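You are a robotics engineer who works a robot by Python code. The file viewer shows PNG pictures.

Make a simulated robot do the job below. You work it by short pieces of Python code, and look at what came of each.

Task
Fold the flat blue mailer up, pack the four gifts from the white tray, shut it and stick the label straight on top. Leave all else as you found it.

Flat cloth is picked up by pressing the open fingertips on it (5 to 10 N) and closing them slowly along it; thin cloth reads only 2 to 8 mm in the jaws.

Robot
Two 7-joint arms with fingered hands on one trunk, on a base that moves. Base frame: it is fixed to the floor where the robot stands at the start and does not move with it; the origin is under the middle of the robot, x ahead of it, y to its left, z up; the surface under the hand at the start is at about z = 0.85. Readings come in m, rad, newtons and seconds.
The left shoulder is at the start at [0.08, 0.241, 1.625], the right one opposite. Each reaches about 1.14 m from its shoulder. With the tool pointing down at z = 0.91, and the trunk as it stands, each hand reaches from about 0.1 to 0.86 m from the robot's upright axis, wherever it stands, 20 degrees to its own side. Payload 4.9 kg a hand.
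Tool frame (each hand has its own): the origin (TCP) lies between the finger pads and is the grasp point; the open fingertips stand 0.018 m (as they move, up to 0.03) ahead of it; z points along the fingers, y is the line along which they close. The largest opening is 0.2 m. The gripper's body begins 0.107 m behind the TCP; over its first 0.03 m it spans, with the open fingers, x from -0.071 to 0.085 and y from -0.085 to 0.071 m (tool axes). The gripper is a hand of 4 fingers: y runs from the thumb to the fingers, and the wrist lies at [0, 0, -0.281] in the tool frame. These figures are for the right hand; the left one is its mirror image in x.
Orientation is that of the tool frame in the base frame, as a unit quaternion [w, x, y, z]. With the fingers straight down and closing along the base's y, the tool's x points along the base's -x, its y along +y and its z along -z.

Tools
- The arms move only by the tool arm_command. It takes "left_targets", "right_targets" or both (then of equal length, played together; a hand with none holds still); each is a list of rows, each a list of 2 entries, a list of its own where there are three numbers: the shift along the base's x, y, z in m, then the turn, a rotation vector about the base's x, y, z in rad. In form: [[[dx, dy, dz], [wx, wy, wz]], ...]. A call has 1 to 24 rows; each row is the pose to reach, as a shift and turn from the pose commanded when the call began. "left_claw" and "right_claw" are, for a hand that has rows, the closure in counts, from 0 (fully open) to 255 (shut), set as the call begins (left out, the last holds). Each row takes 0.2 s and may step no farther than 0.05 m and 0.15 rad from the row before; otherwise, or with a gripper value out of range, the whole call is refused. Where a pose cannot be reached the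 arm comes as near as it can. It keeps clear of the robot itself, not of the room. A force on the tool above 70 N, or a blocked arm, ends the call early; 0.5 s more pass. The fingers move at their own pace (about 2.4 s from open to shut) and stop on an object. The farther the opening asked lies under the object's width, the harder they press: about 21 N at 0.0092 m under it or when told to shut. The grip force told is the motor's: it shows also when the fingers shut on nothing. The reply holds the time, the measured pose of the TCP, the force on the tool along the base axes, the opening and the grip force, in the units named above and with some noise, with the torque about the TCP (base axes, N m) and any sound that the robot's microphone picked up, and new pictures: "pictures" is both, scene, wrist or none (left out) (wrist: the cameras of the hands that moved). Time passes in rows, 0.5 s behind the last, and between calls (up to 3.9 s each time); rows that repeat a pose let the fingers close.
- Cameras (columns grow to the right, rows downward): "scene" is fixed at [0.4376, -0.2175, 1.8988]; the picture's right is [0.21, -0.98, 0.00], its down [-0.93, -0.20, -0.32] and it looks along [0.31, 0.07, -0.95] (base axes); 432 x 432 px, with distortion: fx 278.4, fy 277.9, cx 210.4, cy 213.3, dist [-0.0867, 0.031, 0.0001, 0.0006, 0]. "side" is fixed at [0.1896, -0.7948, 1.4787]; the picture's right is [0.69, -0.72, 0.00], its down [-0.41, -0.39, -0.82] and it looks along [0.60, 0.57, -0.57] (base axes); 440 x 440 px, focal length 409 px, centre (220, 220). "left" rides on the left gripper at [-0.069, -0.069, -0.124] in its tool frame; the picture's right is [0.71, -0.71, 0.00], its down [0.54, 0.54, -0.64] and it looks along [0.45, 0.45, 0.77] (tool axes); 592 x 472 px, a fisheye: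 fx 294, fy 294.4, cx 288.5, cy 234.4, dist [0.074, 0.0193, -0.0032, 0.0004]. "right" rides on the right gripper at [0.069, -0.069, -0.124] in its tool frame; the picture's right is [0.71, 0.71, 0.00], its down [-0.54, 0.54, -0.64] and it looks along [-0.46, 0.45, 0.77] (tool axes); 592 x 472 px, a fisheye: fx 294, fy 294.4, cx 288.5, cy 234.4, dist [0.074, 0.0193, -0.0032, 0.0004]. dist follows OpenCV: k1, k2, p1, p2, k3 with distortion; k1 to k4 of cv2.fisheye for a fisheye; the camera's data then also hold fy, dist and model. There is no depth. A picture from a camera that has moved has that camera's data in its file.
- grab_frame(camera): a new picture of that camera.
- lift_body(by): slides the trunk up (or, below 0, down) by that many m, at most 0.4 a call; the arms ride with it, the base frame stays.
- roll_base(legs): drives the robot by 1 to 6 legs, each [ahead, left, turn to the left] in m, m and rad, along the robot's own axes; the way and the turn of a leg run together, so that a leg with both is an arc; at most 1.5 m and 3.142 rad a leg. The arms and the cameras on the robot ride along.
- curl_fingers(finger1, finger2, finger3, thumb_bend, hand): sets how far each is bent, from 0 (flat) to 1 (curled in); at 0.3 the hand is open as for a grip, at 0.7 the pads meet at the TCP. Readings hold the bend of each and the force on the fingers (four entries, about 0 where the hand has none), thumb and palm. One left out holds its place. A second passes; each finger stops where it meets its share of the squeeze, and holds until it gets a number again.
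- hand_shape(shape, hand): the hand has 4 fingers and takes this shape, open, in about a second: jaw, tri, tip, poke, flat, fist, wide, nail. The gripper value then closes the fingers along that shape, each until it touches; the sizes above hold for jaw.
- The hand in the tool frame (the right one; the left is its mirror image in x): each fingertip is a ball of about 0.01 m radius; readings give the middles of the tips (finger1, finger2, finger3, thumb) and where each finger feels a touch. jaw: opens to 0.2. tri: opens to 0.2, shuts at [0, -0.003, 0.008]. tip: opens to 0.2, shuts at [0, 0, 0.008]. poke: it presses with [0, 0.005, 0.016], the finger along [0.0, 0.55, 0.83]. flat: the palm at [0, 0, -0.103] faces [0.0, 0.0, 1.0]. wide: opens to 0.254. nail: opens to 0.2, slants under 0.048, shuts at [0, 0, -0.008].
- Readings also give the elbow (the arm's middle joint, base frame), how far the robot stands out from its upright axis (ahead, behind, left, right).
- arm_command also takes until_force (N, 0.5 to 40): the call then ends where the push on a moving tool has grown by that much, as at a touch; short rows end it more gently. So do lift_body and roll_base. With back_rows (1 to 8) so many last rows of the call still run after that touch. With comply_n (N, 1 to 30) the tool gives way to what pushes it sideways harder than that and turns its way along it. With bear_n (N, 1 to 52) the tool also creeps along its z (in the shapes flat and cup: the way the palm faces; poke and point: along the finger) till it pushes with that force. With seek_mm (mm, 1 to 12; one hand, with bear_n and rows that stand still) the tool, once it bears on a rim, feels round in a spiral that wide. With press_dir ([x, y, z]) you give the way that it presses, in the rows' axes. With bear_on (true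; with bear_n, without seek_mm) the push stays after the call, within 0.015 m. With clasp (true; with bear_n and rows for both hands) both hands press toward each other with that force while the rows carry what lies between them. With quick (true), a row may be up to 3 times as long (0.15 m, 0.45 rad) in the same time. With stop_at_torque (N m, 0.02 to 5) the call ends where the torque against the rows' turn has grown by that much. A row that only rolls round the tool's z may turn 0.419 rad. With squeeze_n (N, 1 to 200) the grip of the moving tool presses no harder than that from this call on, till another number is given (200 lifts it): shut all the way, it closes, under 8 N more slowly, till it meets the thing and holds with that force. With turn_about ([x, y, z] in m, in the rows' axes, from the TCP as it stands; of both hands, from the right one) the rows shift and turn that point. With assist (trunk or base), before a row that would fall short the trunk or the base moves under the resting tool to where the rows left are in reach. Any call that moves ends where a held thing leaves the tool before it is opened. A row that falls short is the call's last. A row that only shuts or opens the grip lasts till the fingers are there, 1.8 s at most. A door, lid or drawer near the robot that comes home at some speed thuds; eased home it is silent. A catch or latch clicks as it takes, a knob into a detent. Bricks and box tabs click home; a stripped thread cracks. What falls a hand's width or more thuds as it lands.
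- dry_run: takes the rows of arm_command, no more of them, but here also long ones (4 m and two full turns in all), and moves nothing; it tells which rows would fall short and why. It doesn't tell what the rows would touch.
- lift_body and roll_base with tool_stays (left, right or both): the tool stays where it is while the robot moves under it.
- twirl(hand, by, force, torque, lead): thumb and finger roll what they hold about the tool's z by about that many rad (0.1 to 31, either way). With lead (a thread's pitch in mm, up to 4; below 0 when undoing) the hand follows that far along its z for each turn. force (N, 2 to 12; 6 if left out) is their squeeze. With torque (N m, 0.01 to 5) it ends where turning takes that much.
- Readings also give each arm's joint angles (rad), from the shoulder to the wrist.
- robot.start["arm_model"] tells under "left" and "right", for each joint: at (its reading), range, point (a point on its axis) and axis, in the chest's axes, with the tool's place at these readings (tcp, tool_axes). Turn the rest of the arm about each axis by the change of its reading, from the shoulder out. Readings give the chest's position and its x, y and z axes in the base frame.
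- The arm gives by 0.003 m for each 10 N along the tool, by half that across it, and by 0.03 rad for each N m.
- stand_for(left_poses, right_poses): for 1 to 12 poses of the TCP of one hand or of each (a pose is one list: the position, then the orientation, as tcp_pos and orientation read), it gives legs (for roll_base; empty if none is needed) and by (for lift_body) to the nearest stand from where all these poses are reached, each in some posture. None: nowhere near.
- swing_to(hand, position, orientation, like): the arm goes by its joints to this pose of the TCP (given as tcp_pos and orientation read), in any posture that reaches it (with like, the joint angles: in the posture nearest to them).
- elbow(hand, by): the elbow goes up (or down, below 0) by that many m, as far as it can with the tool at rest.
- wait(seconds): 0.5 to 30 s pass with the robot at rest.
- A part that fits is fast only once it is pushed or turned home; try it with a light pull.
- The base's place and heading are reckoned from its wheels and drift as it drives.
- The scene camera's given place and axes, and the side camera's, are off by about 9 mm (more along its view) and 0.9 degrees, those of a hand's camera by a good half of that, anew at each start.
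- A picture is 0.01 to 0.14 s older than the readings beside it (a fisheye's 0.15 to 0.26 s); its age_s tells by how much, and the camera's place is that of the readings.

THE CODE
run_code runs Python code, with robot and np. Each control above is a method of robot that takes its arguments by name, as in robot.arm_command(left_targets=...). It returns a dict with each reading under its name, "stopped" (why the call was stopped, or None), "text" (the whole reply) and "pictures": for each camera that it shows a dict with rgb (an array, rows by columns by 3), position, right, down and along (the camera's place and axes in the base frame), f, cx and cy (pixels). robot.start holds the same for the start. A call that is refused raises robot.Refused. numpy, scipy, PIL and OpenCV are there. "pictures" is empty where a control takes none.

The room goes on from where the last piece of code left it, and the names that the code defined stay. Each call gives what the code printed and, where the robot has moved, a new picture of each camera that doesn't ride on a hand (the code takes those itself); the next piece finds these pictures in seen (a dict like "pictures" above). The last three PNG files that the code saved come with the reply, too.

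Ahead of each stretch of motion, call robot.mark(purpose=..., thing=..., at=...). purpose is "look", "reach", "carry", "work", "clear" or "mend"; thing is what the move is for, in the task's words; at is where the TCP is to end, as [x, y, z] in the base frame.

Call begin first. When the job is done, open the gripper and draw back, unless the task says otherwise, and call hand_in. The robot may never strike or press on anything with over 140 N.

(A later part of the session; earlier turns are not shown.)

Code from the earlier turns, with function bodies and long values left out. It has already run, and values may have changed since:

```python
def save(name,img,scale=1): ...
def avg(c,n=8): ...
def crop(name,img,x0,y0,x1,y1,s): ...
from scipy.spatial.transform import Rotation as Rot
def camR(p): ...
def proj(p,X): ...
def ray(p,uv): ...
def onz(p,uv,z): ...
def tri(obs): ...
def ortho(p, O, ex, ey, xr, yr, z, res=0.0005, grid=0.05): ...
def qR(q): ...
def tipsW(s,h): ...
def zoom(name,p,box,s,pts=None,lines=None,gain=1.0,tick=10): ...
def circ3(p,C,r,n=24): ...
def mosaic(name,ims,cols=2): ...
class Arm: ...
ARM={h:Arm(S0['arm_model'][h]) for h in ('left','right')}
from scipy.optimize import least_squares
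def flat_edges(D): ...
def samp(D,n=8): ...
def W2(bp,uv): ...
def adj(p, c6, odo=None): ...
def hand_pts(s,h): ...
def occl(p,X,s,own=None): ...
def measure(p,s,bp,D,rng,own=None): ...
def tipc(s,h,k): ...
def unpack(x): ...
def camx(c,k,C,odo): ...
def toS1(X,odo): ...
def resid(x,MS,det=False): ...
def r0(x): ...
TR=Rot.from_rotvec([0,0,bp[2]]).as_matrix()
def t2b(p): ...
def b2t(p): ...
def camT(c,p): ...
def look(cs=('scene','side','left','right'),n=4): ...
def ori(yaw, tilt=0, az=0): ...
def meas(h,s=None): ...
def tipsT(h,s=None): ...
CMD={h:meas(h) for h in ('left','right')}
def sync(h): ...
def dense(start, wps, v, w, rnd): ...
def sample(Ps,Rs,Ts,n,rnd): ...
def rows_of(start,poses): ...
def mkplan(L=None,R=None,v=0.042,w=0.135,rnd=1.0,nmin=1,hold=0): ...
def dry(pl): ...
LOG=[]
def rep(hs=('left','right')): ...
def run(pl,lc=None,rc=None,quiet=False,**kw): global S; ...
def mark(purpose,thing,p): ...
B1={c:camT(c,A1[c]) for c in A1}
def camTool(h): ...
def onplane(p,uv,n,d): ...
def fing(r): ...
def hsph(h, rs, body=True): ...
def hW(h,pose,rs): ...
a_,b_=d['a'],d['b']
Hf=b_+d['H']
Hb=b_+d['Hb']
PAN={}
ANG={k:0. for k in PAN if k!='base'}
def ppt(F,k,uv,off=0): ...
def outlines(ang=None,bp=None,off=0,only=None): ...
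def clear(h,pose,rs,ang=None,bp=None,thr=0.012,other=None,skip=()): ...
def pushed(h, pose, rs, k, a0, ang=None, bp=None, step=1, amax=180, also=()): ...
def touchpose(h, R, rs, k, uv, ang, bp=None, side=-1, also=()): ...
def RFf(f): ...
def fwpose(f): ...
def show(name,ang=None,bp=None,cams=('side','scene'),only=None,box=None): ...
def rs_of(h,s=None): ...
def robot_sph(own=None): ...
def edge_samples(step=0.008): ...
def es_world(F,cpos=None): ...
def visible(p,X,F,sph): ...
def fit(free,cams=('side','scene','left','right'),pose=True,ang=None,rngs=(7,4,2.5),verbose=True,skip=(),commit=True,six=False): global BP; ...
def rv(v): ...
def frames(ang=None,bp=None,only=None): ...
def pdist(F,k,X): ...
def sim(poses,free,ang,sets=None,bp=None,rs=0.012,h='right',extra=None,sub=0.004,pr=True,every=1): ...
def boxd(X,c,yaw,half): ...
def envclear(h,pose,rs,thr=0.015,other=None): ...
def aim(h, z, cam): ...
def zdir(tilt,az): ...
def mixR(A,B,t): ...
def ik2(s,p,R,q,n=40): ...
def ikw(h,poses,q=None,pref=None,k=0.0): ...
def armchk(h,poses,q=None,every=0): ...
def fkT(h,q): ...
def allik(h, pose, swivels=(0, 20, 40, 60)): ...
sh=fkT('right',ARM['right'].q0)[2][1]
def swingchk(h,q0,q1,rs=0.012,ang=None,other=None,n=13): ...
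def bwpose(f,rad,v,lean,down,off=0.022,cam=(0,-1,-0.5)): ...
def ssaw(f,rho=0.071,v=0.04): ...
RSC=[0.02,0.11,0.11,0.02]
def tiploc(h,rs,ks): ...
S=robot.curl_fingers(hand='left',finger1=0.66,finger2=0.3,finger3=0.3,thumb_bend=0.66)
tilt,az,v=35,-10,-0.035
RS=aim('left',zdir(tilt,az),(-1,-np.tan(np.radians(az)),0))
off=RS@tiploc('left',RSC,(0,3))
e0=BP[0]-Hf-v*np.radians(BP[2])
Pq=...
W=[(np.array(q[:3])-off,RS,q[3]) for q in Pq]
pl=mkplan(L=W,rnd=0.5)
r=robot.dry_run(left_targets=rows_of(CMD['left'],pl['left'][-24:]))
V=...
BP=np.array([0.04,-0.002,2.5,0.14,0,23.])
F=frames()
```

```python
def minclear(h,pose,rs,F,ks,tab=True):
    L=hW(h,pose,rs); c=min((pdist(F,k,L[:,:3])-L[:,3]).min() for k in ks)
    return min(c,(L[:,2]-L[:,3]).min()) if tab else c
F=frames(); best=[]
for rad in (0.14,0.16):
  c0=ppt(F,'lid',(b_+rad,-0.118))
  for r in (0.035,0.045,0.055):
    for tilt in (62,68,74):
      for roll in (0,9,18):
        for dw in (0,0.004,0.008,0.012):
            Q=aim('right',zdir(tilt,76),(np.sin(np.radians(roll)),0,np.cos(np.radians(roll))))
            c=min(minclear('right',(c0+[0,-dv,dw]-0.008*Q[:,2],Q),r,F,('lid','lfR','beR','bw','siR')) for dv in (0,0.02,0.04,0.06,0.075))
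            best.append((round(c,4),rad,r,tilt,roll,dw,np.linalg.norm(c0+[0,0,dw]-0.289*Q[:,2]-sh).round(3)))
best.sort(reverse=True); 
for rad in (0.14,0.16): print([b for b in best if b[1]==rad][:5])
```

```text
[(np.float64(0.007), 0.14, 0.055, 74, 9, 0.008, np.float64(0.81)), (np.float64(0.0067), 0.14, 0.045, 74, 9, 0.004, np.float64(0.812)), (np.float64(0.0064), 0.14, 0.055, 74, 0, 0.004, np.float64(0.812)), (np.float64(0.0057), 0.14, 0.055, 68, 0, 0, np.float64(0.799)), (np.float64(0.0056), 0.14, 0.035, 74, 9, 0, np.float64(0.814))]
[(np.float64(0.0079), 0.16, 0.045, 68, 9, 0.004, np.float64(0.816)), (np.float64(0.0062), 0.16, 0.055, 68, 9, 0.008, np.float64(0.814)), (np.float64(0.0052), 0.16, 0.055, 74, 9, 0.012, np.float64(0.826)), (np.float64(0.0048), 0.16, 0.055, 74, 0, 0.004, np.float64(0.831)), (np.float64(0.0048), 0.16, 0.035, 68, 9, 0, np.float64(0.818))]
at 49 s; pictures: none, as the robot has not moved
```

```python
sync('right'); F=frames()
QP=aim('right',zdir(68,77),(np.sin(np.radians(10)),0,np.cos(np.radians(10))))
c0=ppt(F,'lid',(b_+0.16,-0.116))+[0,0,0.003]; PIN=(c0-0.008*QP[:,2],QP)
p0,R0=CMD['right']; loc=Rot.from_matrix(R0.T@QP).as_rotvec(); print(np.degrees(loc))
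ra=(np.arctan2((R0.T@QP)[1,0],(R0.T@QP)[0,0]))%(2*np.pi); print(np.degrees(ra))
roll=[(p0,R0@rv((0,0,ra*t))) for t in np.interp(np.arange(1,11),[0,1,9,10],[0,0.07,0.93,1])]
st=CMD['right']; CMD['right']=roll[-1]
app=mkplan(R=[((PIN[0][0]-0.012,-0.218,PIN[0][2]+0.006),QP,0.02),((PIN[0][0]-0.005,-0.17,PIN[0][2]+0.002),QP,0.02),PIN+(0.02,)],rnd=0.5)['right']; CMD['right']=st
plR={'right':roll+app}
for q in plR['right']: print(q[0].round(3),clear('right',q,0.045,thr=0.012),envclear('right',q,0.045,thr=0.008))
dry(plR)
def relpose(F,k,pose): R,t=F[k]; return R.T@(pose[0]-t),R.T@pose[1]
def abspose(F,k,rel): R,t=F[k]; return R@rel[0]+t,R@rel[1]
REL=relpose(F,'lid',(ppt(F,'lid',(b_+0.16,-0.116))-0.008*QP[:,2],QP)); print(REL[1][:,2])
zl=REL[1][:,2].copy(); zl[2]=0; QF=aim('right',zl,(0,0,1)); RELF=(np.array([b_+0.16,-0.116,0])-0.008*QF[:,2],QF)
BPf=np.array([-0.003,0,2.5]); Z={k:0 for k in ANG}
LH=(np.array([-0.018,0.02,0.027]),aim('left',zdir(47,-8),(-1,0.14,0))); OL=hW('left',LH,0.03); print('L',clear('left',LH,0.03,Z,BPf))
fold=[]
for f in (26,40,60,80,100,120,135,145):
    t=np.clip((f-26)/35,0,1); q=abspose(frames({**Z,'bw':f},BPf),'lid',(REL[0]*(1-t)+RELF[0]*t,mixR(REL[1],RELF[1],t))); fold.append(q)
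    print(f,q[0].round(3),np.linalg.norm(q[0]-0.281*q[1][:,2]-sh).round(3),clear('right',q,0.019,{**Z,'bw':f},BPf,other=OL,skip=('lid','lfR')),clear('left',LH,0.03,{**Z,'bw':f},BPf,skip=('base',)))
print(robot.dry_run(right_targets=rows_of(CMD['right'],plR['right'][1::2]+fold))['text'].split('\n')[0])
```

```text
[   8.79496252    7.79500189 -162.64736098]
196.7039632572019
[ 0.223 -0.235  0.076] {} {}
[ 0.223 -0.235  0.076] {} {}
[ 0.223 -0.235  0.076] {'beR': (9, 'f1 tip'), 'siR': (12, 'f1 prox')} {}
[ 0.223 -0.235  0.076] {'beR': (6, 'f1 tip')} {}
[ 0.223 -0.235  0.076] {} {}
[ 0.223 -0.235  0.076] {} {}
[ 0.223 -0.235  0.076] {'beR': (12, 'th tip')} {}
[ 0.223 -0.235  0.076] {'beR': (5, 'th tip')} {}
[ 0.223 -0.235  0.076] {} {}
[ 0.223 -0.235  0.076] {} {}
[ 0.237 -0.227  0.07 ] {} {}
[ 0.25  -0.217  0.064] {} {}
[ 0.255 -0.201  0.062] {'table': (11, 'f2 prox')} {}
[ 0.258 -0.184  0.061] {'table': (9, 'f2 prox')} {}
[ 0.26  -0.167  0.06 ] {'lfR': (10, 'f2 tip'), 'table': (8, 'f2 prox')} {}
[ 0.261 -0.149  0.059] {'lfR': (10, 'f2 tip'), 'table': (7, 'f2 prox')} {'table': (7, 'f2 prox')}
[ 0.263 -0.131  0.058] {'lfR': (10, 'f2 tip'), 'table': (7, 'f2 prox')} {'table': (7, 'f2 prox')}
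[ 0.265 -0.114  0.058] {'beR': (10, 'f3 prox'), 'lfR': (9, 'f2 tip'), 'table': (6, 'f2 prox')} {'table': (6, 'f2 prox')}
18 rows: right hand would fall short: row 9, 10, 11, 12, 13, 14, 15, 16, 17, 18 (row 9: joint 7 at its end (1 is at the shoulder); short by 0.001 m and 2.653 rad; another posture of the arm reaches the last pose; with assist the robot looks for a place from which the rows are in reach)
right fingertips at the last pose, as now bent (base frame): [[0.908, -0.201, 0.914], [0.901, -0.204, 0.897], [0.887, -0.193, 0.9], [0.894, -0.189, 0.917]]
[ 0.35667615  0.89392021 -0.27145679]
L {'base': (-9, 'th tip'), 'fw': (7, 'f1 mid'), 'table': (-6, 'th tip')}
26 [ 0.224 -0.113  0.072] 0.784 {'beR': (12, 'f3 prox'), 'table': (4, 'f3 prox')} {'fw': (7, 'f1 mid'), 'table': (-6, 'th tip')}
40 [ 0.204 -0.114  0.103] 0.797 {'beR': (5, 'palm')} {'fw': (7, 'f1 mid'), 'table': (-6, 'th tip')}
60 [ 0.163 -0.116  0.138] 0.824 {'beR': (0, 'palm'), 'table': (-3, 'wrist')} {'fw': (7, 'f1 mid'), 'table': (-6, 'th tip')}
80 [ 0.111 -0.119  0.156] 0.809 {'beR': (0, 'palm'), 'table': (2, 'wrist')} {'fw': (7, 'f1 mid'), 'table': (-6, 'th tip')}
100 [ 0.057 -0.121  0.156] 0.796 {'beR': (0, 'palm'), 'table': (2, 'wrist')} {'fw': (7, 'f1 mid'), 'table': (-6, 'th tip')}
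120 [ 0.006 -0.123  0.137] 0.789 {'beR': (0, 'palm'), 'table': (-5, 'wrist')} {'fw': (7, 'f1 mid'), 'table': (-6, 'th tip')}
135 [-0.027 -0.125  0.113] 0.787 {'beR': (0, 'palm'), 'ssR': (7, 'cam'), 'siR': (-14, 'cam'), 'table': (-13, 'wrist')} {'fw': (7, 'f1 mid'), 'bw': (8, 'f3 tip'), 'lid': (-17, 'palm'), 'tk': (-8, 'palm'), 'table': (-6, 'th tip')}
145 [-0.044 -0.125  0.092] 0.788 {'beR': (0, 'palm'), 'soR': (2, 'th prox'), 'ssR': (0, 'palm'), 'siR': (-9, 'palm'), 'table': (-20, 'wrist')} {'fw': (7, 'f1 mid'), 'bw': (-4, 'f3 tip'), 'lid': (-35, 'palm'), 'tk': (-41, 'palm'), 'lfL': (12, 'palm'), 'table': (-6, 'th tip')}
right hand would fall short: row 5, 6, 7, 8, 9, 10 (row 5: joint 7 at its end (1 is at the shoulder); short by 0.001 m and 2.409 rad; another posture of the arm reaches the last pose; with assist the robot looks for a place from which the rows are in reach)
at 49 s; pictures: scene, side
```

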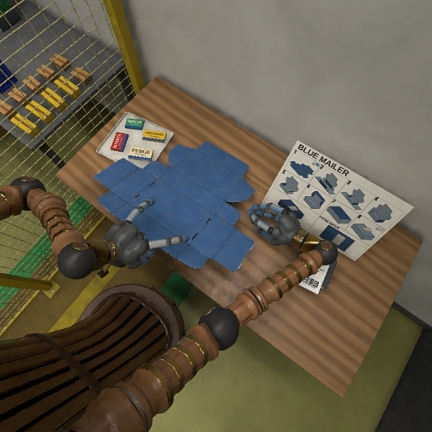

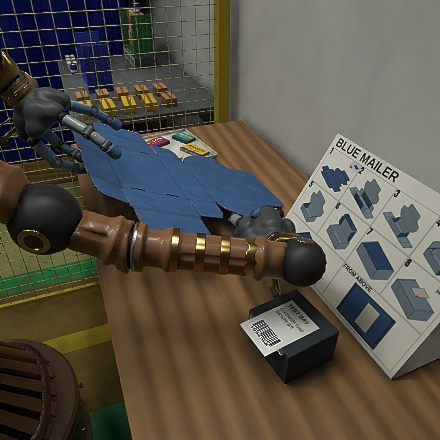

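```python
def rows_of(start,poses):
    out=[]; prev=np.zeros(3)
    for q in poses:
        p,R=q[:2]; r=Rot.from_matrix(R@start[1].T).as_rotvec(); m=np.linalg.norm(r)
        if m>1.5:
            r2=r*(1-2*np.pi/m)
            if np.linalg.norm(r2-prev)<np.linalg.norm(r-prev): r=r2
        prev=r; out.append([(TR@(p-start[0])).round(5).tolist(),(TR@r).round(5).tolist()])
    return out
p1=p0+np.array([0,0,0])
def fork(f,rad,inp,offp,v=-0.112,bp=None,lid=0,dn=0.0):
    Ff=frames({**Z,'bw':f,'lid':lid},BPf if bp is None else bp); i,o=np.radians([inp,offp])
    Q=aim('right',(np.sin(i)*np.cos(o),np.cos(i)*np.cos(o),-np.sin(o)),(0,0,1))
    return abspose(Ff,'lid',(np.array([b_+rad,v,dn])-0.008*Q[:,2],Q))
LH=(np.array([-0.035,0.025,0.0345]),aim('left',zdir(49,-8),(-1,0.14,0))); OL=hW('left',LH,0.03); print('L',clear('left',LH,0.03,Z,BPf))
FD=[(28,0.16,19,15),(40,0.16,11,10),(60,0.155,2,4),(80,0.15,-6,0),(100,0.145,-12,-5),(120,0.14,-16,-12),(133,0.14,-16,-16),(141,0.14,-16,-18)]
fold=[]
for f,rad,i,o in FD:
    q=fork(f,rad,i,o); fold.append(q)
    print(f,q[0].round(3),np.linalg.norm(q[0]-0.281*q[1][:,2]-sh).round(3),clear('right',q,0.03,{**Z,'bw':f},BPf,other=OL),envclear('right',q,0.03),clear('left',LH,0.03,{**Z,'bw':f},BPf,skip=('base','fw')))
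print(robot.dry_run(right_targets=rows_of(CMD['right'],plR['right'][1::2]+fold))['text'].split('\n')[0])
o=armchk('right',plR['right']+fold,every=2)
```

```text
L {'base': (-2, 'th tip'), 'fw': (9, 'f1 tip'), 'table': (1, 'th tip')}
28 [ 0.222 -0.11   0.077] 0.789 {'lid': (7, 'th tip'), 'beR': (8, 'f3 prox'), 'lfR': (7, 'f2 tip'), 'table': (3, 'f3 prox')} {'table': (3, 'f3 prox')} {'table': (1, 'th tip')}
40 [ 0.204 -0.111  0.104] 0.804 {'lid': (7, 'f3 tip'), 'lfR': (7, 'f2 tip')} {} {'table': (1, 'th tip')}
60 [ 0.161 -0.113  0.136] 0.793 {'lid': (8, 'f2 tip'), 'lfR': (8, 'f2 tip')} {} {'table': (1, 'th tip')}
80 [ 0.11  -0.115  0.15 ] 0.75 {'lid': (8, 'f2 tip'), 'lfR': (9, 'f3 tip')} {} {'table': (1, 'th tip')}
100 [ 0.059 -0.117  0.146] 0.699 {'lid': (8, 'f3 tip'), 'lfR': (8, 'th tip')} {} {'table': (1, 'th tip')}
120 [ 0.014 -0.119  0.125] 0.653 {'lid': (7, 'f3 tip'), 'lfR': (6, 'f1 prox')} {} {'table': (1, 'th tip')}
133 [-0.011 -0.12   0.107] 0.631 {'lid': (7, 'f2 tip'), 'lfR': (0, 'f1 prox')} {} {'lid': (-5, 'f3 prox'), 'tk': (2, 'palm'), 'table': (1, 'th tip')}
141 [-0.025 -0.12   0.093] 0.619 {'lid': (7, 'f1 tip'), 'lfR': (-3, 'f1 prox')} {} {'lid': (-30, 'palm'), 'tk': (-31, 'palm'), 'table': (1, 'th tip')}
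every row is in reach
right forearm-trunk 0.286 ik err 0.0013 last q [-0.17  0.04  0.43  1.76  1.18 -1.91 -1.54] elbow [-0.42 -0.28  0.16] max|v| 0.35 min elbow w 0.16
   [ 0.25  0.67  0.2   0.77  1.02 -1.8  -2.42] [-0.17 -0.35  0.28] [ 0.2  -0.49  0.18] 0.0
   [ 0.23  0.67  0.26  0.77  0.97 -1.81 -1.69] [-0.17 -0.35  0.28] [ 0.2  -0.49  0.18] 0.0001
   [ 0.2   0.68  0.34  0.77  0.92 -1.83 -0.97] [-0.17 -0.34  0.28] [ 0.2  -0.49  0.18] 0.0001
   [ 0.17  0.69  0.41  0.77  0.86 -1.85 -0.24] [-0.16 -0.33  0.28] [ 0.2  -0.49  0.18] 0.0001
   [ 0.13  0.7   0.5   0.77  0.8  -1.86  0.48] [-0.16 -0.33  0.28] [ 0.2  -0.49  0.18] 0.0001
   [ 0.09  0.68  0.55  0.8   0.79 -1.8   0.72] [-0.17 -0.32  0.28] [ 0.2  -0.48  0.18] 0.0
   [ 0.03  0.65  0.57  0.84  0.82 -1.7   0.74] [-0.17 -0.3   0.27] [ 0.2  -0.46  0.17] 0.0
   [-0.02  0.64  0.58  0.85  0.83 -1.66  0.76] [-0.18 -0.28  0.27] [ 0.2  -0.42  0.16] 0.0
   [-0.08  0.63  0.58  0.87  0.84 -1.62  0.79] [-0.18 -0.26  0.26] [ 0.2  -0.39  0.16] 0.0
   [-0.22  0.42  0.68  1.06  1.23 -1.54  0.16] [-0.26 -0.24  0.21] [ 0.12 -0.37  0.1 ] 0.0002
   [-0.12  0.48  0.58  1.04  1.27 -1.89 -0.38] [-0.23 -0.26  0.22] [ 0.15 -0.39  0.14] 0.0
   [-0.14  0.29  0.48  1.47  1.26 -2.01 -0.88] [-0.31 -0.26  0.19] [ 0.09 -0.39  0.21] 0.0013
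   [-0.16  0.09  0.43  1.72  1.2  -1.96 -1.4 ] [-0.39 -0.27  0.16] [ 0.01 -0.38  0.21] 0.0
at 49 s; pictures: scene, side
```

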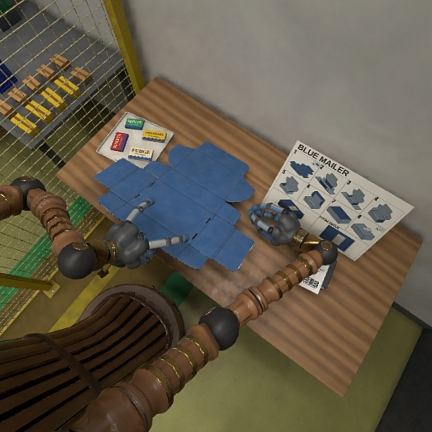

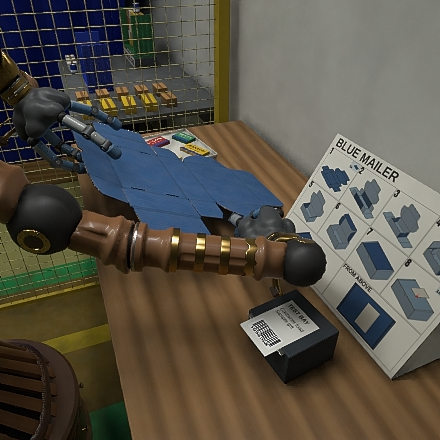

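```python
def fore(e,w): return np.c_[np.linspace(w,e,16),np.interp(np.linspace(0,1,16),[0,0.5,0.8,1],[0.047,0.048,0.06,0.07])]
def foreclear(e,w,ang=None,bp=None):
    L=fore(e,w); F=frames(ang,bp); dd={k:(pdist(F,k,L[:,:3])-L[:,3]).min() for k in PAN}; k=min(dd,key=dd.get); return k,round(dd[k],3)
def elbows(h,pose,sws=(0,15,30,45,60)):
    P0=fkT(h,ARM[h].q0)[2]; s_=P0[1]; l1=np.linalg.norm(P0[3]-P0[1]); l2=np.linalg.norm(P0[5]-P0[3])
    w=np.array(pose[0])-0.281*pose[1][:,2]; dv=w-s_; Ln=np.linalg.norm(dv); dv/=Ln
    aa=(l1*l1-l2*l2+Ln*Ln)/(2*Ln); rr=np.sqrt(max(0,l1*l1-aa*aa)); dn=np.array([0,0,-1.]); dn-=dv*(dn@dv); dn/=np.linalg.norm(dn); ou=np.cross(dv,dn)*(1 if h=='left' else -1)
    return [(sw,s_+aa*dv+rr*(np.cos(np.radians(sw))*dn+np.sin(np.radians(sw))*ou),w) for sw in sws]
print(b2t(S['right_elbow']))
for pose in (CMD['right'],PIN):
    for sw,e,w in elbows('right',pose,(-20,0,15,30,45,60)): print(sw,e.round(3),foreclear(e,w))
```

```text
[-0.1786351  -0.34921445  0.27180009]
-20 [-0.162 -0.329  0.284] ('siR', np.float64(0.058))
0 [-0.179 -0.368  0.277] ('siR', np.float64(0.078))
15 [-0.187 -0.399  0.281] ('siR', np.float64(0.097))
30 [-0.19  -0.429  0.291] ('siR', np.float64(0.117))
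45 [-0.189 -0.456  0.308] ('siR', np.float64(0.136))
60 [-0.183 -0.479  0.33 ] ('siR', np.float64(0.154))
-20 [-0.183 -0.262  0.26 ] ('siR', np.float64(-0.005))
0 [-0.195 -0.31   0.252] ('siR', np.float64(0.002))
15 [-0.198 -0.347  0.256] ('siR', np.float64(0.018))
30 [-0.195 -0.383  0.268] ('siR', np.float64(0.037))
45 [-0.187 -0.414  0.288] ('siR', np.float64(0.057))
60 [-0.174 -0.439  0.313] ('siR', np.float64(0.066))
at 49 s; pictures: none, as the robot has not moved
```

```python
def ik_elbow(h,pose,e,q0):
    A=ARM[h]
    def f(q):
        x,Rx,P=fkT(h,q); return np.r_[x-pose[0],0.3*Rot.from_matrix(pose[1]@Rx.T).as_rotvec(),0.05*(P[3]-e)]
    r=least_squares(f,np.clip(q0,A.rng[:,0]+1e-3,A.rng[:,1]-1e-3),bounds=(A.rng[:,0],A.rng[:,1])); return r.x,np.linalg.norm(r.fun[:6])
PI0=(np.array([0.25,-0.232,0.074]),QP)
q0=np.array(S['right_joint angles']); print(q0, fkT('right',q0)[0].round(4),meas('right')[0].round(4))
for sw,e,w in elbows('right',PI0,(45,)):
    q1,er=ik_elbow('right',PI0,e,np.array([0.6,0.8,-1.0,0.8,1.9,-1.5,0.6])); print(sw,q1.round(2),er)
    swingchk('right',q0,q1)
    o=armchk('right',app+fold,q1,every=2); print([foreclear(a[2],a[3]) for a in o[:8]])
```

```text
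[ 0.26   0.649  0.178  0.817  1.035 -1.803 -2.639] [ 0.2188 -0.2347  0.0797] [ 0.223  -0.2348  0.0759]
45 [ 0.75  0.77 -1.05  0.86  1.89 -1.28  0.85] 7.618967656298363e-07
   [ 0.219 -0.235  0.08 ] el [-0.18 -0.35  0.27] tr 0.50 {'table': (17, 'cam')} {'table': (17, 'cam')}
   [ 0.231 -0.234  0.09 ] el [-0.18 -0.36  0.28] tr 0.50 {} {'table': (29, 'cam')}
   [ 0.241 -0.234  0.098] el [-0.18 -0.37  0.28] tr 0.51 {} {}
   [ 0.25  -0.233  0.105] el [-0.18 -0.38  0.28] tr 0.51 {} {}
   [ 0.256 -0.231  0.11 ] el [-0.18 -0.39  0.28] tr 0.52 {} {}
   [ 0.261 -0.23   0.114] el [-0.18 -0.4   0.29] tr 0.53 {} {}
   [ 0.264 -0.228  0.115] el [-0.18 -0.4   0.29] tr 0.53 {} {}
   [ 0.266 -0.227  0.114] el [-0.18 -0.41  0.29] tr 0.54 {} {}
   [ 0.266 -0.226  0.11 ] el [-0.19 -0.42  0.29] tr 0.54 {} {}
   [ 0.264 -0.226  0.105] el [-0.19 -0.43  0.29] tr 0.55 {} {}
   [ 0.261 -0.227  0.097] el [-0.19 -0.44  0.29] tr 0.55 {} {}
   [ 0.256 -0.229  0.086] el [-0.2  -0.45  0.3 ] tr 0.55 {} {}
   [ 0.25  -0.232  0.074] el [-0.21 -0.46  0.3 ] tr 0.56 {} {}
right forearm-trunk 0.311 ik err 0.0002 last q [ 1.33  0.07 -1.14  1.76  1.26 -1.83 -1.51] elbow [-0.42 -0.31  0.16] max|v| 0.46 min elbow w 0.16
   [ 0.72  0.79 -1.06  0.8   1.92 -1.35  0.82] [-0.19 -0.46  0.3 ] [ 0.2  -0.48  0.18] 0.0
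   [ 0.7   0.76 -1.05  0.84  1.9  -1.24  0.84] [-0.2  -0.45  0.29] [ 0.2  -0.46  0.17] 0.0
   [ 0.66  0.75 -1.05  0.85  1.9  -1.19  0.86] [-0.19 -0.43  0.29] [ 0.2  -0.42  0.16] 0.0
   [ 0.62  0.74 -1.06  0.87  1.89 -1.14  0.89] [-0.19 -0.42  0.29] [ 0.2  -0.39  0.16] 0.0
   [ 0.72  0.48 -0.93  1.06  1.97 -1.1   0.14] [-0.28 -0.39  0.22] [ 0.12 -0.37  0.1 ] 0.0
   [ 0.7   0.56 -0.91  1.04  2.02 -1.46 -0.41] [-0.25 -0.41  0.24] [ 0.15 -0.39  0.14] 0.0
   [ 0.97  0.4  -1.03  1.47  1.7  -1.61 -0.84] [-0.33 -0.41  0.2 ] [ 0.09 -0.39  0.21] 0.0002
   [ 1.24  0.17 -1.13  1.72  1.37 -1.77 -1.34] [-0.4  -0.35  0.17] [ 0.01 -0.38  0.21] 0.0
[('siR', np.float64(0.132)), ('siR', np.float64(0.121)), ('siR', np.float64(0.11)), ('siR', np.float64(0.099)), ('siR', np.float64(0.088)), ('siR', np.float64(0.077)), ('siR', np.float64(0.066)), ('siR', np.float64(0.056))]
at 49 s; pictures: none, as the robot has not moved
```

```python
def quatB(R): x,y,z,w=Rot.from_matrix(TR@R).as_quat(); return [float(w),float(x),float(y),float(z)]
def swing(h,pose,like=None):
    global S
    kw={} if like is None else dict(like=[float(a) for a in like])
    S=robot.swing_to(hand=h,position=t2b(pose[0]).tolist(),orientation=quatB(pose[1]),**kw); LOG.append(S); sync(h); rep((h,)); print(b2t(S[h+'_elbow']).round(3))
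mark('reach','lid of the mailer',PIN[0])
swing('right',PI0,q1)
V=look(); fit(['fw','bw','lid','tk'],cams=('side','scene'),rngs=(3,2.5))
zoom('w.png',V['right'],(0,0,592,472),2,lines=outlines(only=['lid','lfR','beR','bw','tk']),gain=1.3,tick=50);
```

```text
R p [ 0.2501 -0.2324  0.0734] z [ 0.21  0.9  -0.37] F [-0.6 -0.4 -1.1] w 0.004 g 0.1 ff [0.0, 0.0, 0.0, 0.0, 0.0, 0.0] q [0.74, 0.73, -0.96, 0.89, 1.81, -1.32, 0.88]
t 55.1 stopped: None []
[-0.211 -0.455  0.287]
BP [ 5.38000e-02 -1.60000e-03  2.91840e+00  1.28500e-01 -2.25900e-01
  2.32457e+01] {'fw': (3.0, 45), 'bw': (3.4, 43), 'lid': (2.7, 51), 'tk': (-0.5, 85)} n [397, 452] med 0.57
at 56 s; pictures: scene, side, w.png
```

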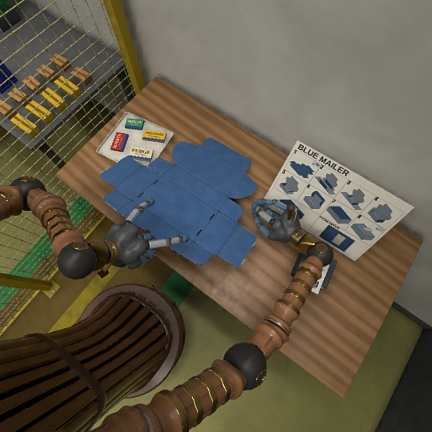

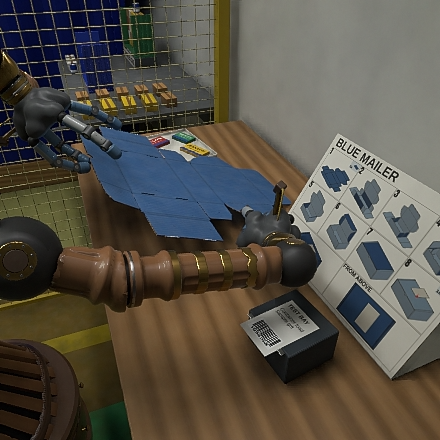

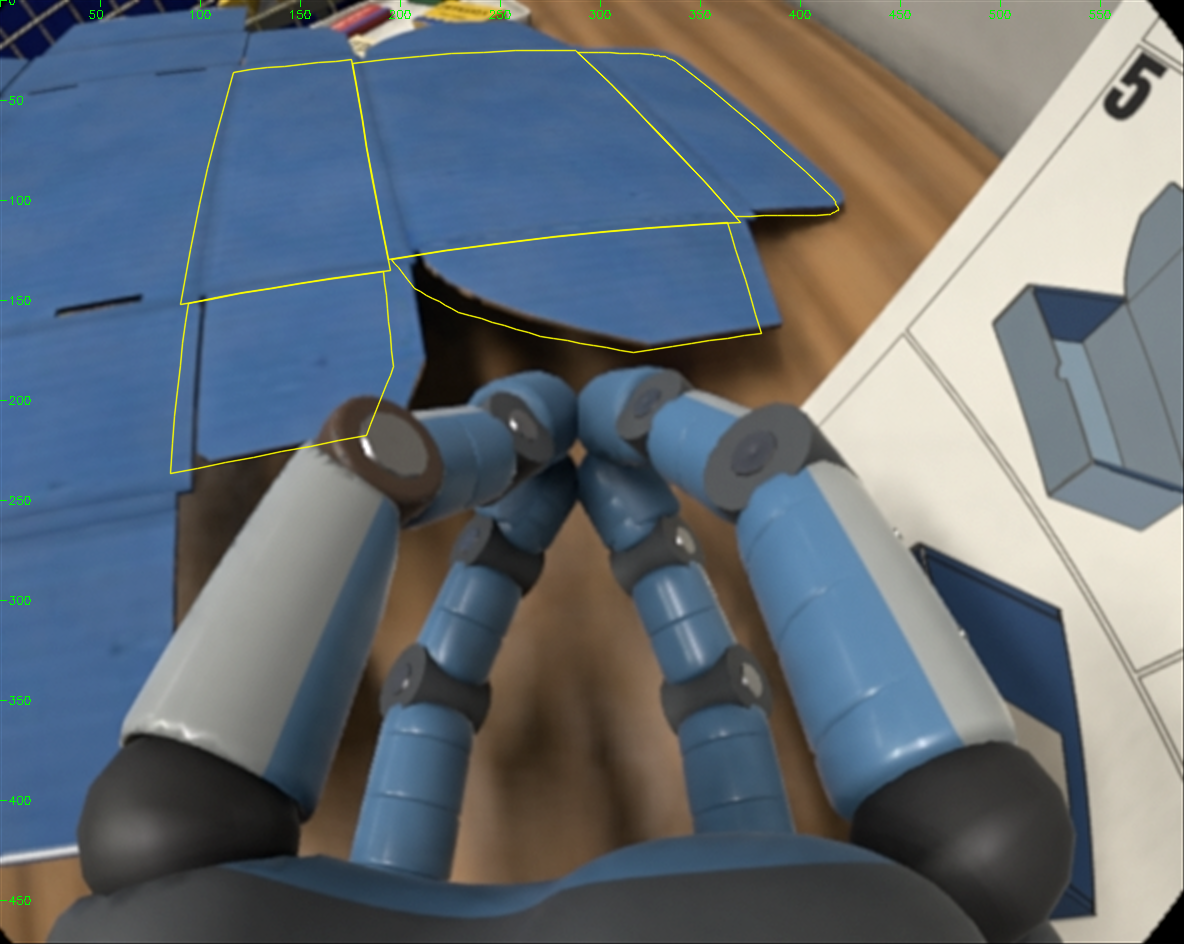

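```python
V=look(n=1)
mosaic('w.png',[zoom(None,V['left'],(0,0,592,472),1.4,tick=50),zoom(None,V['right'],(0,0,592,472),1.4,tick=50,gain=1.3)])
show('s.png',box={'side':(20,60,340,340)})
```

```text
at 57 s; pictures: w.png, s.png
```

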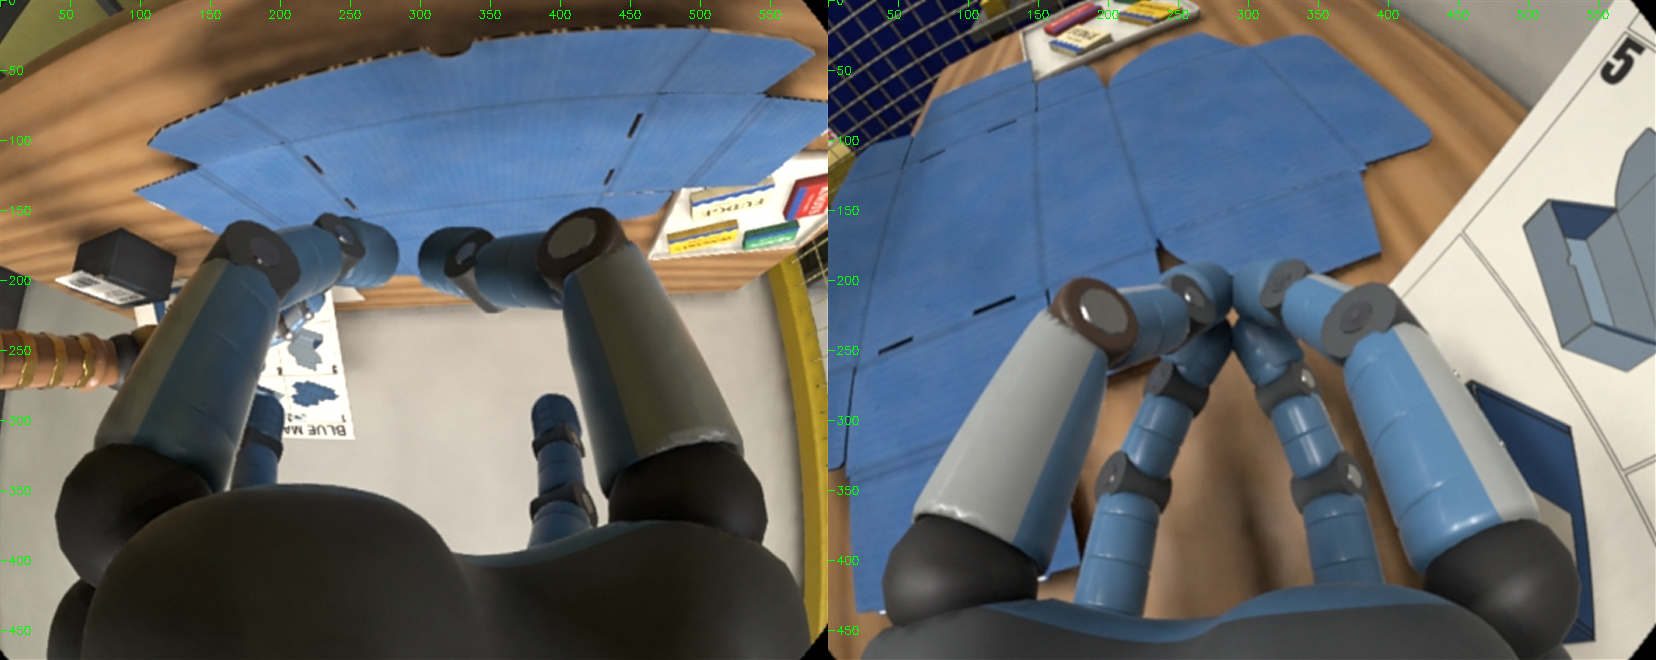

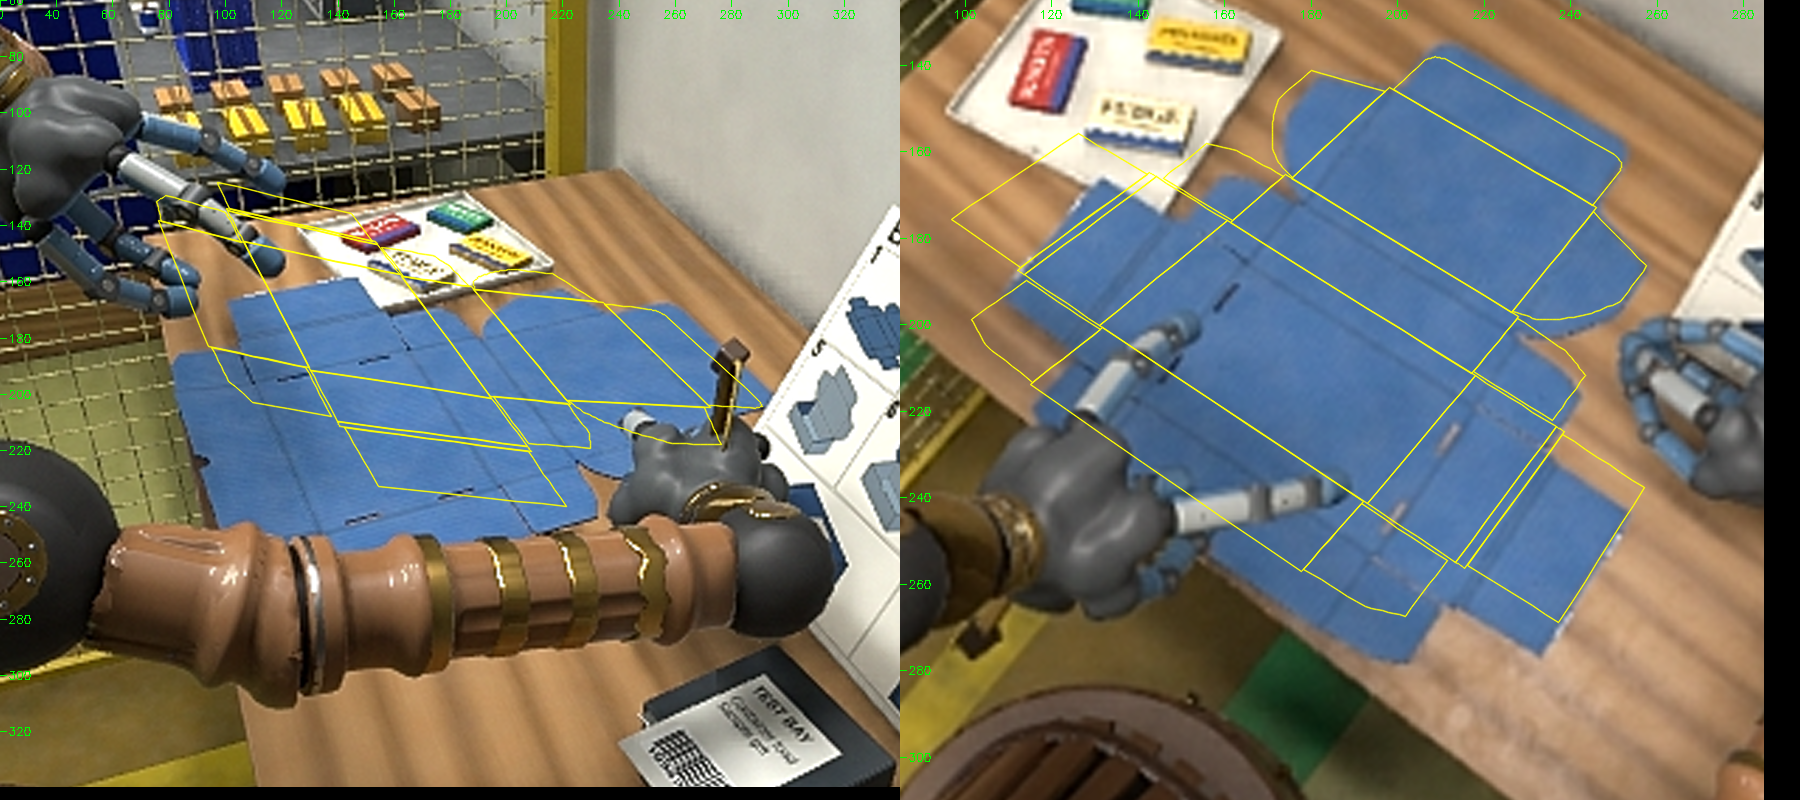

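```python
V=look(n=4); ANG.update(Z)
BP=np.array([0.045,0.0,3.,0.005,2,0])
fit(['fw','soL','soR'],cams=('side','scene'),rngs=(7,5,3)); fit(['fw','soL','soR'],rngs=(2.5,2))
show('s.png',box={'side':(20,60,340,340)})
a=ortho(B1['scene'],(0,0),(1,0,0),(0,1,0),(0.03,0.4),(0.17,0.56),0.012,res=0.0005); b=ortho(V['scene'],(0,0),(1,0,0),(0,1,0),(0.03,0.4),(0.17,0.56),0.012,res=0.0005)
mosaic('w.png',[a,b])
```

```text
BP [ 5.0100e-02 -5.3000e-03  3.5882e+00  9.0000e-04  2.1426e+00 -1.6360e-01] {'fw': (7.5, 46), 'soL': (2.6, 64), 'soR': (-0.7, 31)} n [337, 487] med 0.51
BP [ 5.0000e-02 -4.5000e-03  3.4657e+00 -2.0000e-04  1.8074e+00 -4.2920e-01] {'fw': (9.2, 83), 'soL': (3.6, 75), 'soR': (1.5, 42)} n [336, 480, 120, 156] med 0.74
at 57 s; pictures: s.png, w.png
```

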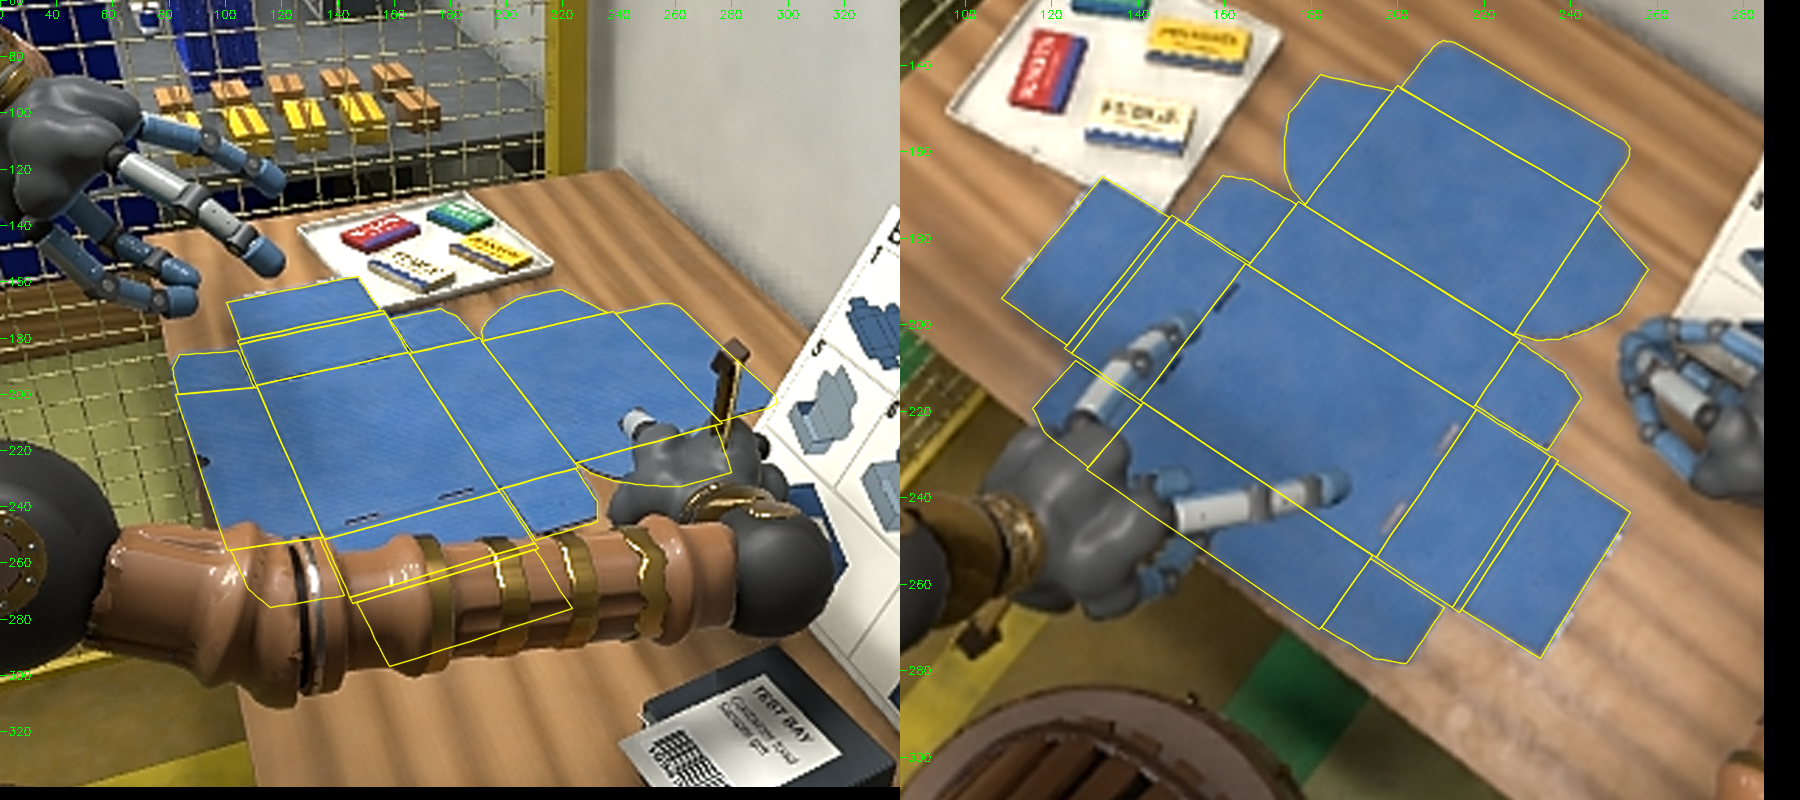

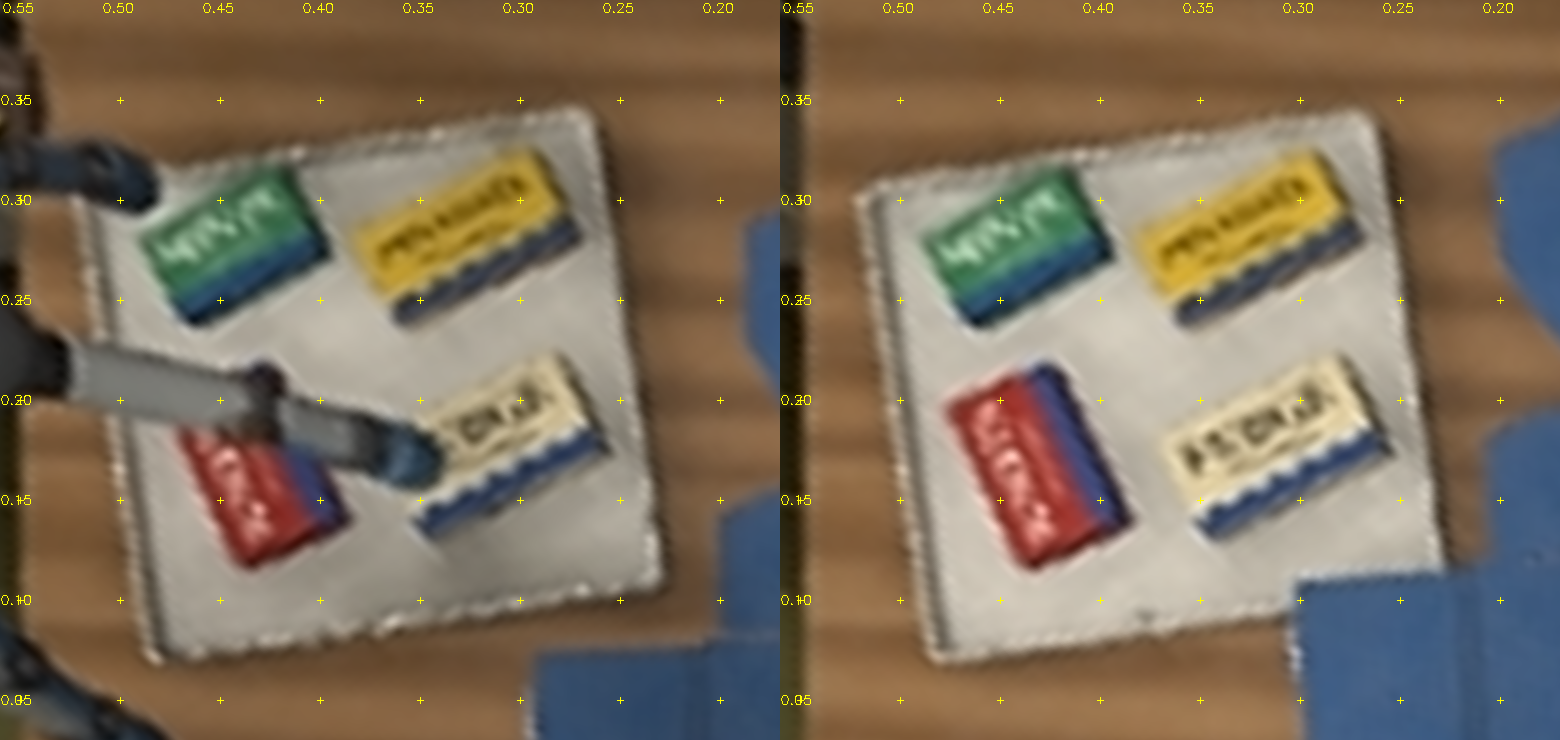

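```python
sync('left'); sync('right')
RLy=lambda yaw,tilt=0: aim('left',zdir(tilt,yaw),(-np.cos(np.radians(yaw)),-np.sin(np.radians(yaw)),0))
QP=aim('right',zdir(72,90),(-np.sin(np.radians(8)),0,np.cos(np.radians(8))))
WL=[((0.0,-0.01,0.10),RLy(2,10)),((0.017,-0.006,0.05),RLy(3.5),0.025),((0.017,-0.006,0.030),RLy(3.5),0.012)]
WR=[((0.147,-0.255,0.078),QP)]
pl=mkplan(L=WL,R=WR,v=0.03)
ext=[(np.array([-0.116,0,0.023]),RLy(0)),(np.array([-0.122,0,0.026]),RLy(0,24))]
dry({'left':pl['left']+ext}); dry({'right':pl['right']})
print([envclear('right',q,0.045,thr=0.025) for q in pl['right']])
mark('mend','blue mailer, back to the table edge',WL[-1][0])
run(pl,lc=153,rc=166); print(S['left_fingertips'],S['right_fingertips'])
```

```text
11 rows: every row is in reach
left fingertips at the last pose, as now bent (base frame): [[0.573, 0.05, 0.861], [0.622, -0.042, 0.897], [0.687, 0.099, 0.898], [0.585, 0.071, 0.864]]
9 rows: every row is in reach
right fingertips at the last pose, as now bent (base frame): [[0.741, -0.277, 0.935], [0.742, -0.283, 0.917], [0.724, -0.277, 0.915], [0.725, -0.27, 0.932]]
[{'table': (23, 'f2 prox')}, {'table': (24, 'f2 prox')}, {}, {}, {}, {}, {}, {'table': (24, 'f3 prox')}, {'table': (23, 'f3 prox')}]
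L p [ 0.0147 -0.0078  0.0258] z [-0.    0.01 -1.  ] F [-0.7  0.2  0.8] w 0.0813 g 0.1 ff [0.1, 0.0, 0.4, 0.0, 0.0, 0.0] q [0.55, 0.63, -1.43, 1.76, 0.64, -1.81, 0.27]
R p [ 0.1472 -0.2542  0.0776] z [ 0.01  0.95 -0.31] F [0.  0.4 0.3] w 0.0695 g 0.1 ff [0.0, 0.0, 0.0, 0.1, 0.0, 0.0] q [0.89, 0.66, -1.0, 1.01, 1.8, -1.59, 0.47]
t 59.0 stopped: None ["left joints allow a turn about the tool's z of: [3.665, -3.142]", "right joints allow a turn about the tool's z of: [2.618, -3.491]"]
[[-0.049, -0.0006, 0.0081], [0.0004, 0.051, 0.0083], [0.0498, 0.0001, 0.0076], [0.0002, -0.05, 0.0079]] [[0.0442, -0.0003, 0.0081], [-0.0005, 0.0442, 0.0078], [-0.0457, -0.0001, 0.008], [0.0008, -0.0446, 0.0083]]
at 59 s; pictures: scene, side
```

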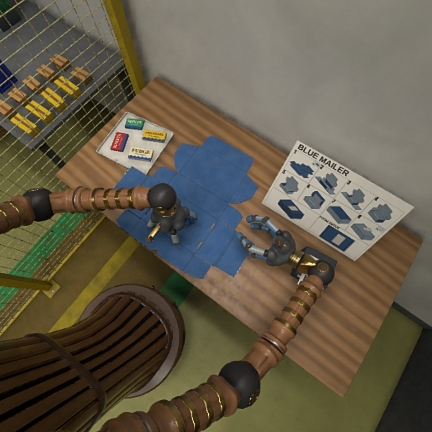

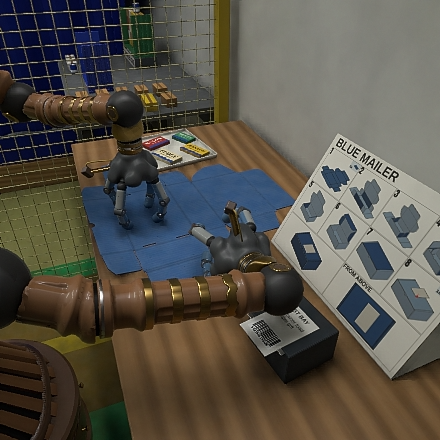

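```python
sync('left'); w0=CMD['left'][0][2]
tgtu=CMD['left'][0][0]-0.133
pl=mkplan(L=[((tgtu,-0.003,w0),RLy(0))],v=0.017)
pl['left']=[CMD['left']]*2+pl['left']
mark('mend','blue mailer, back to the table edge',(tgtu,-0.003,0.023))
run(pl,bear_n=6); print(tipsT('left').round(4))
V=look(n=3); BP=np.array([-0.083,0,0.]); fit(['fw'],rngs=(7,4,2.5),ang={'soL':0,'soR':0})
show('s.png',box={'side':(0,100,320,380)})
```

```text
L p [-0.1179 -0.0028  0.0234] z [ 0.01 -0.   -1.  ] F [2.4 0.4 5.6] w 0.0813 g 0.1 ff [0.1, 0.1, 6.1, 0.0, 0.0, 0.0] q [0.9, 0.49, -1.8, 2.07, 0.5, -1.9, 0.31]
t 61.5 stopped: None ["left joints allow a turn about the tool's z of: [4.363, -2.967]"]
[[-0.1543 -0.0384  0.0134]
 [-0.0829 -0.038   0.0154]
 [-0.0804  0.0324  0.0156]
 [-0.1529  0.0328  0.0152]]
BP [-9.3200e-02 -1.1000e-03 -2.3822e+00] {'fw': (12.6, 49)} n [106, 206, 66, 146] med 1.63
at 62 s; pictures: scene, side, s.png
```

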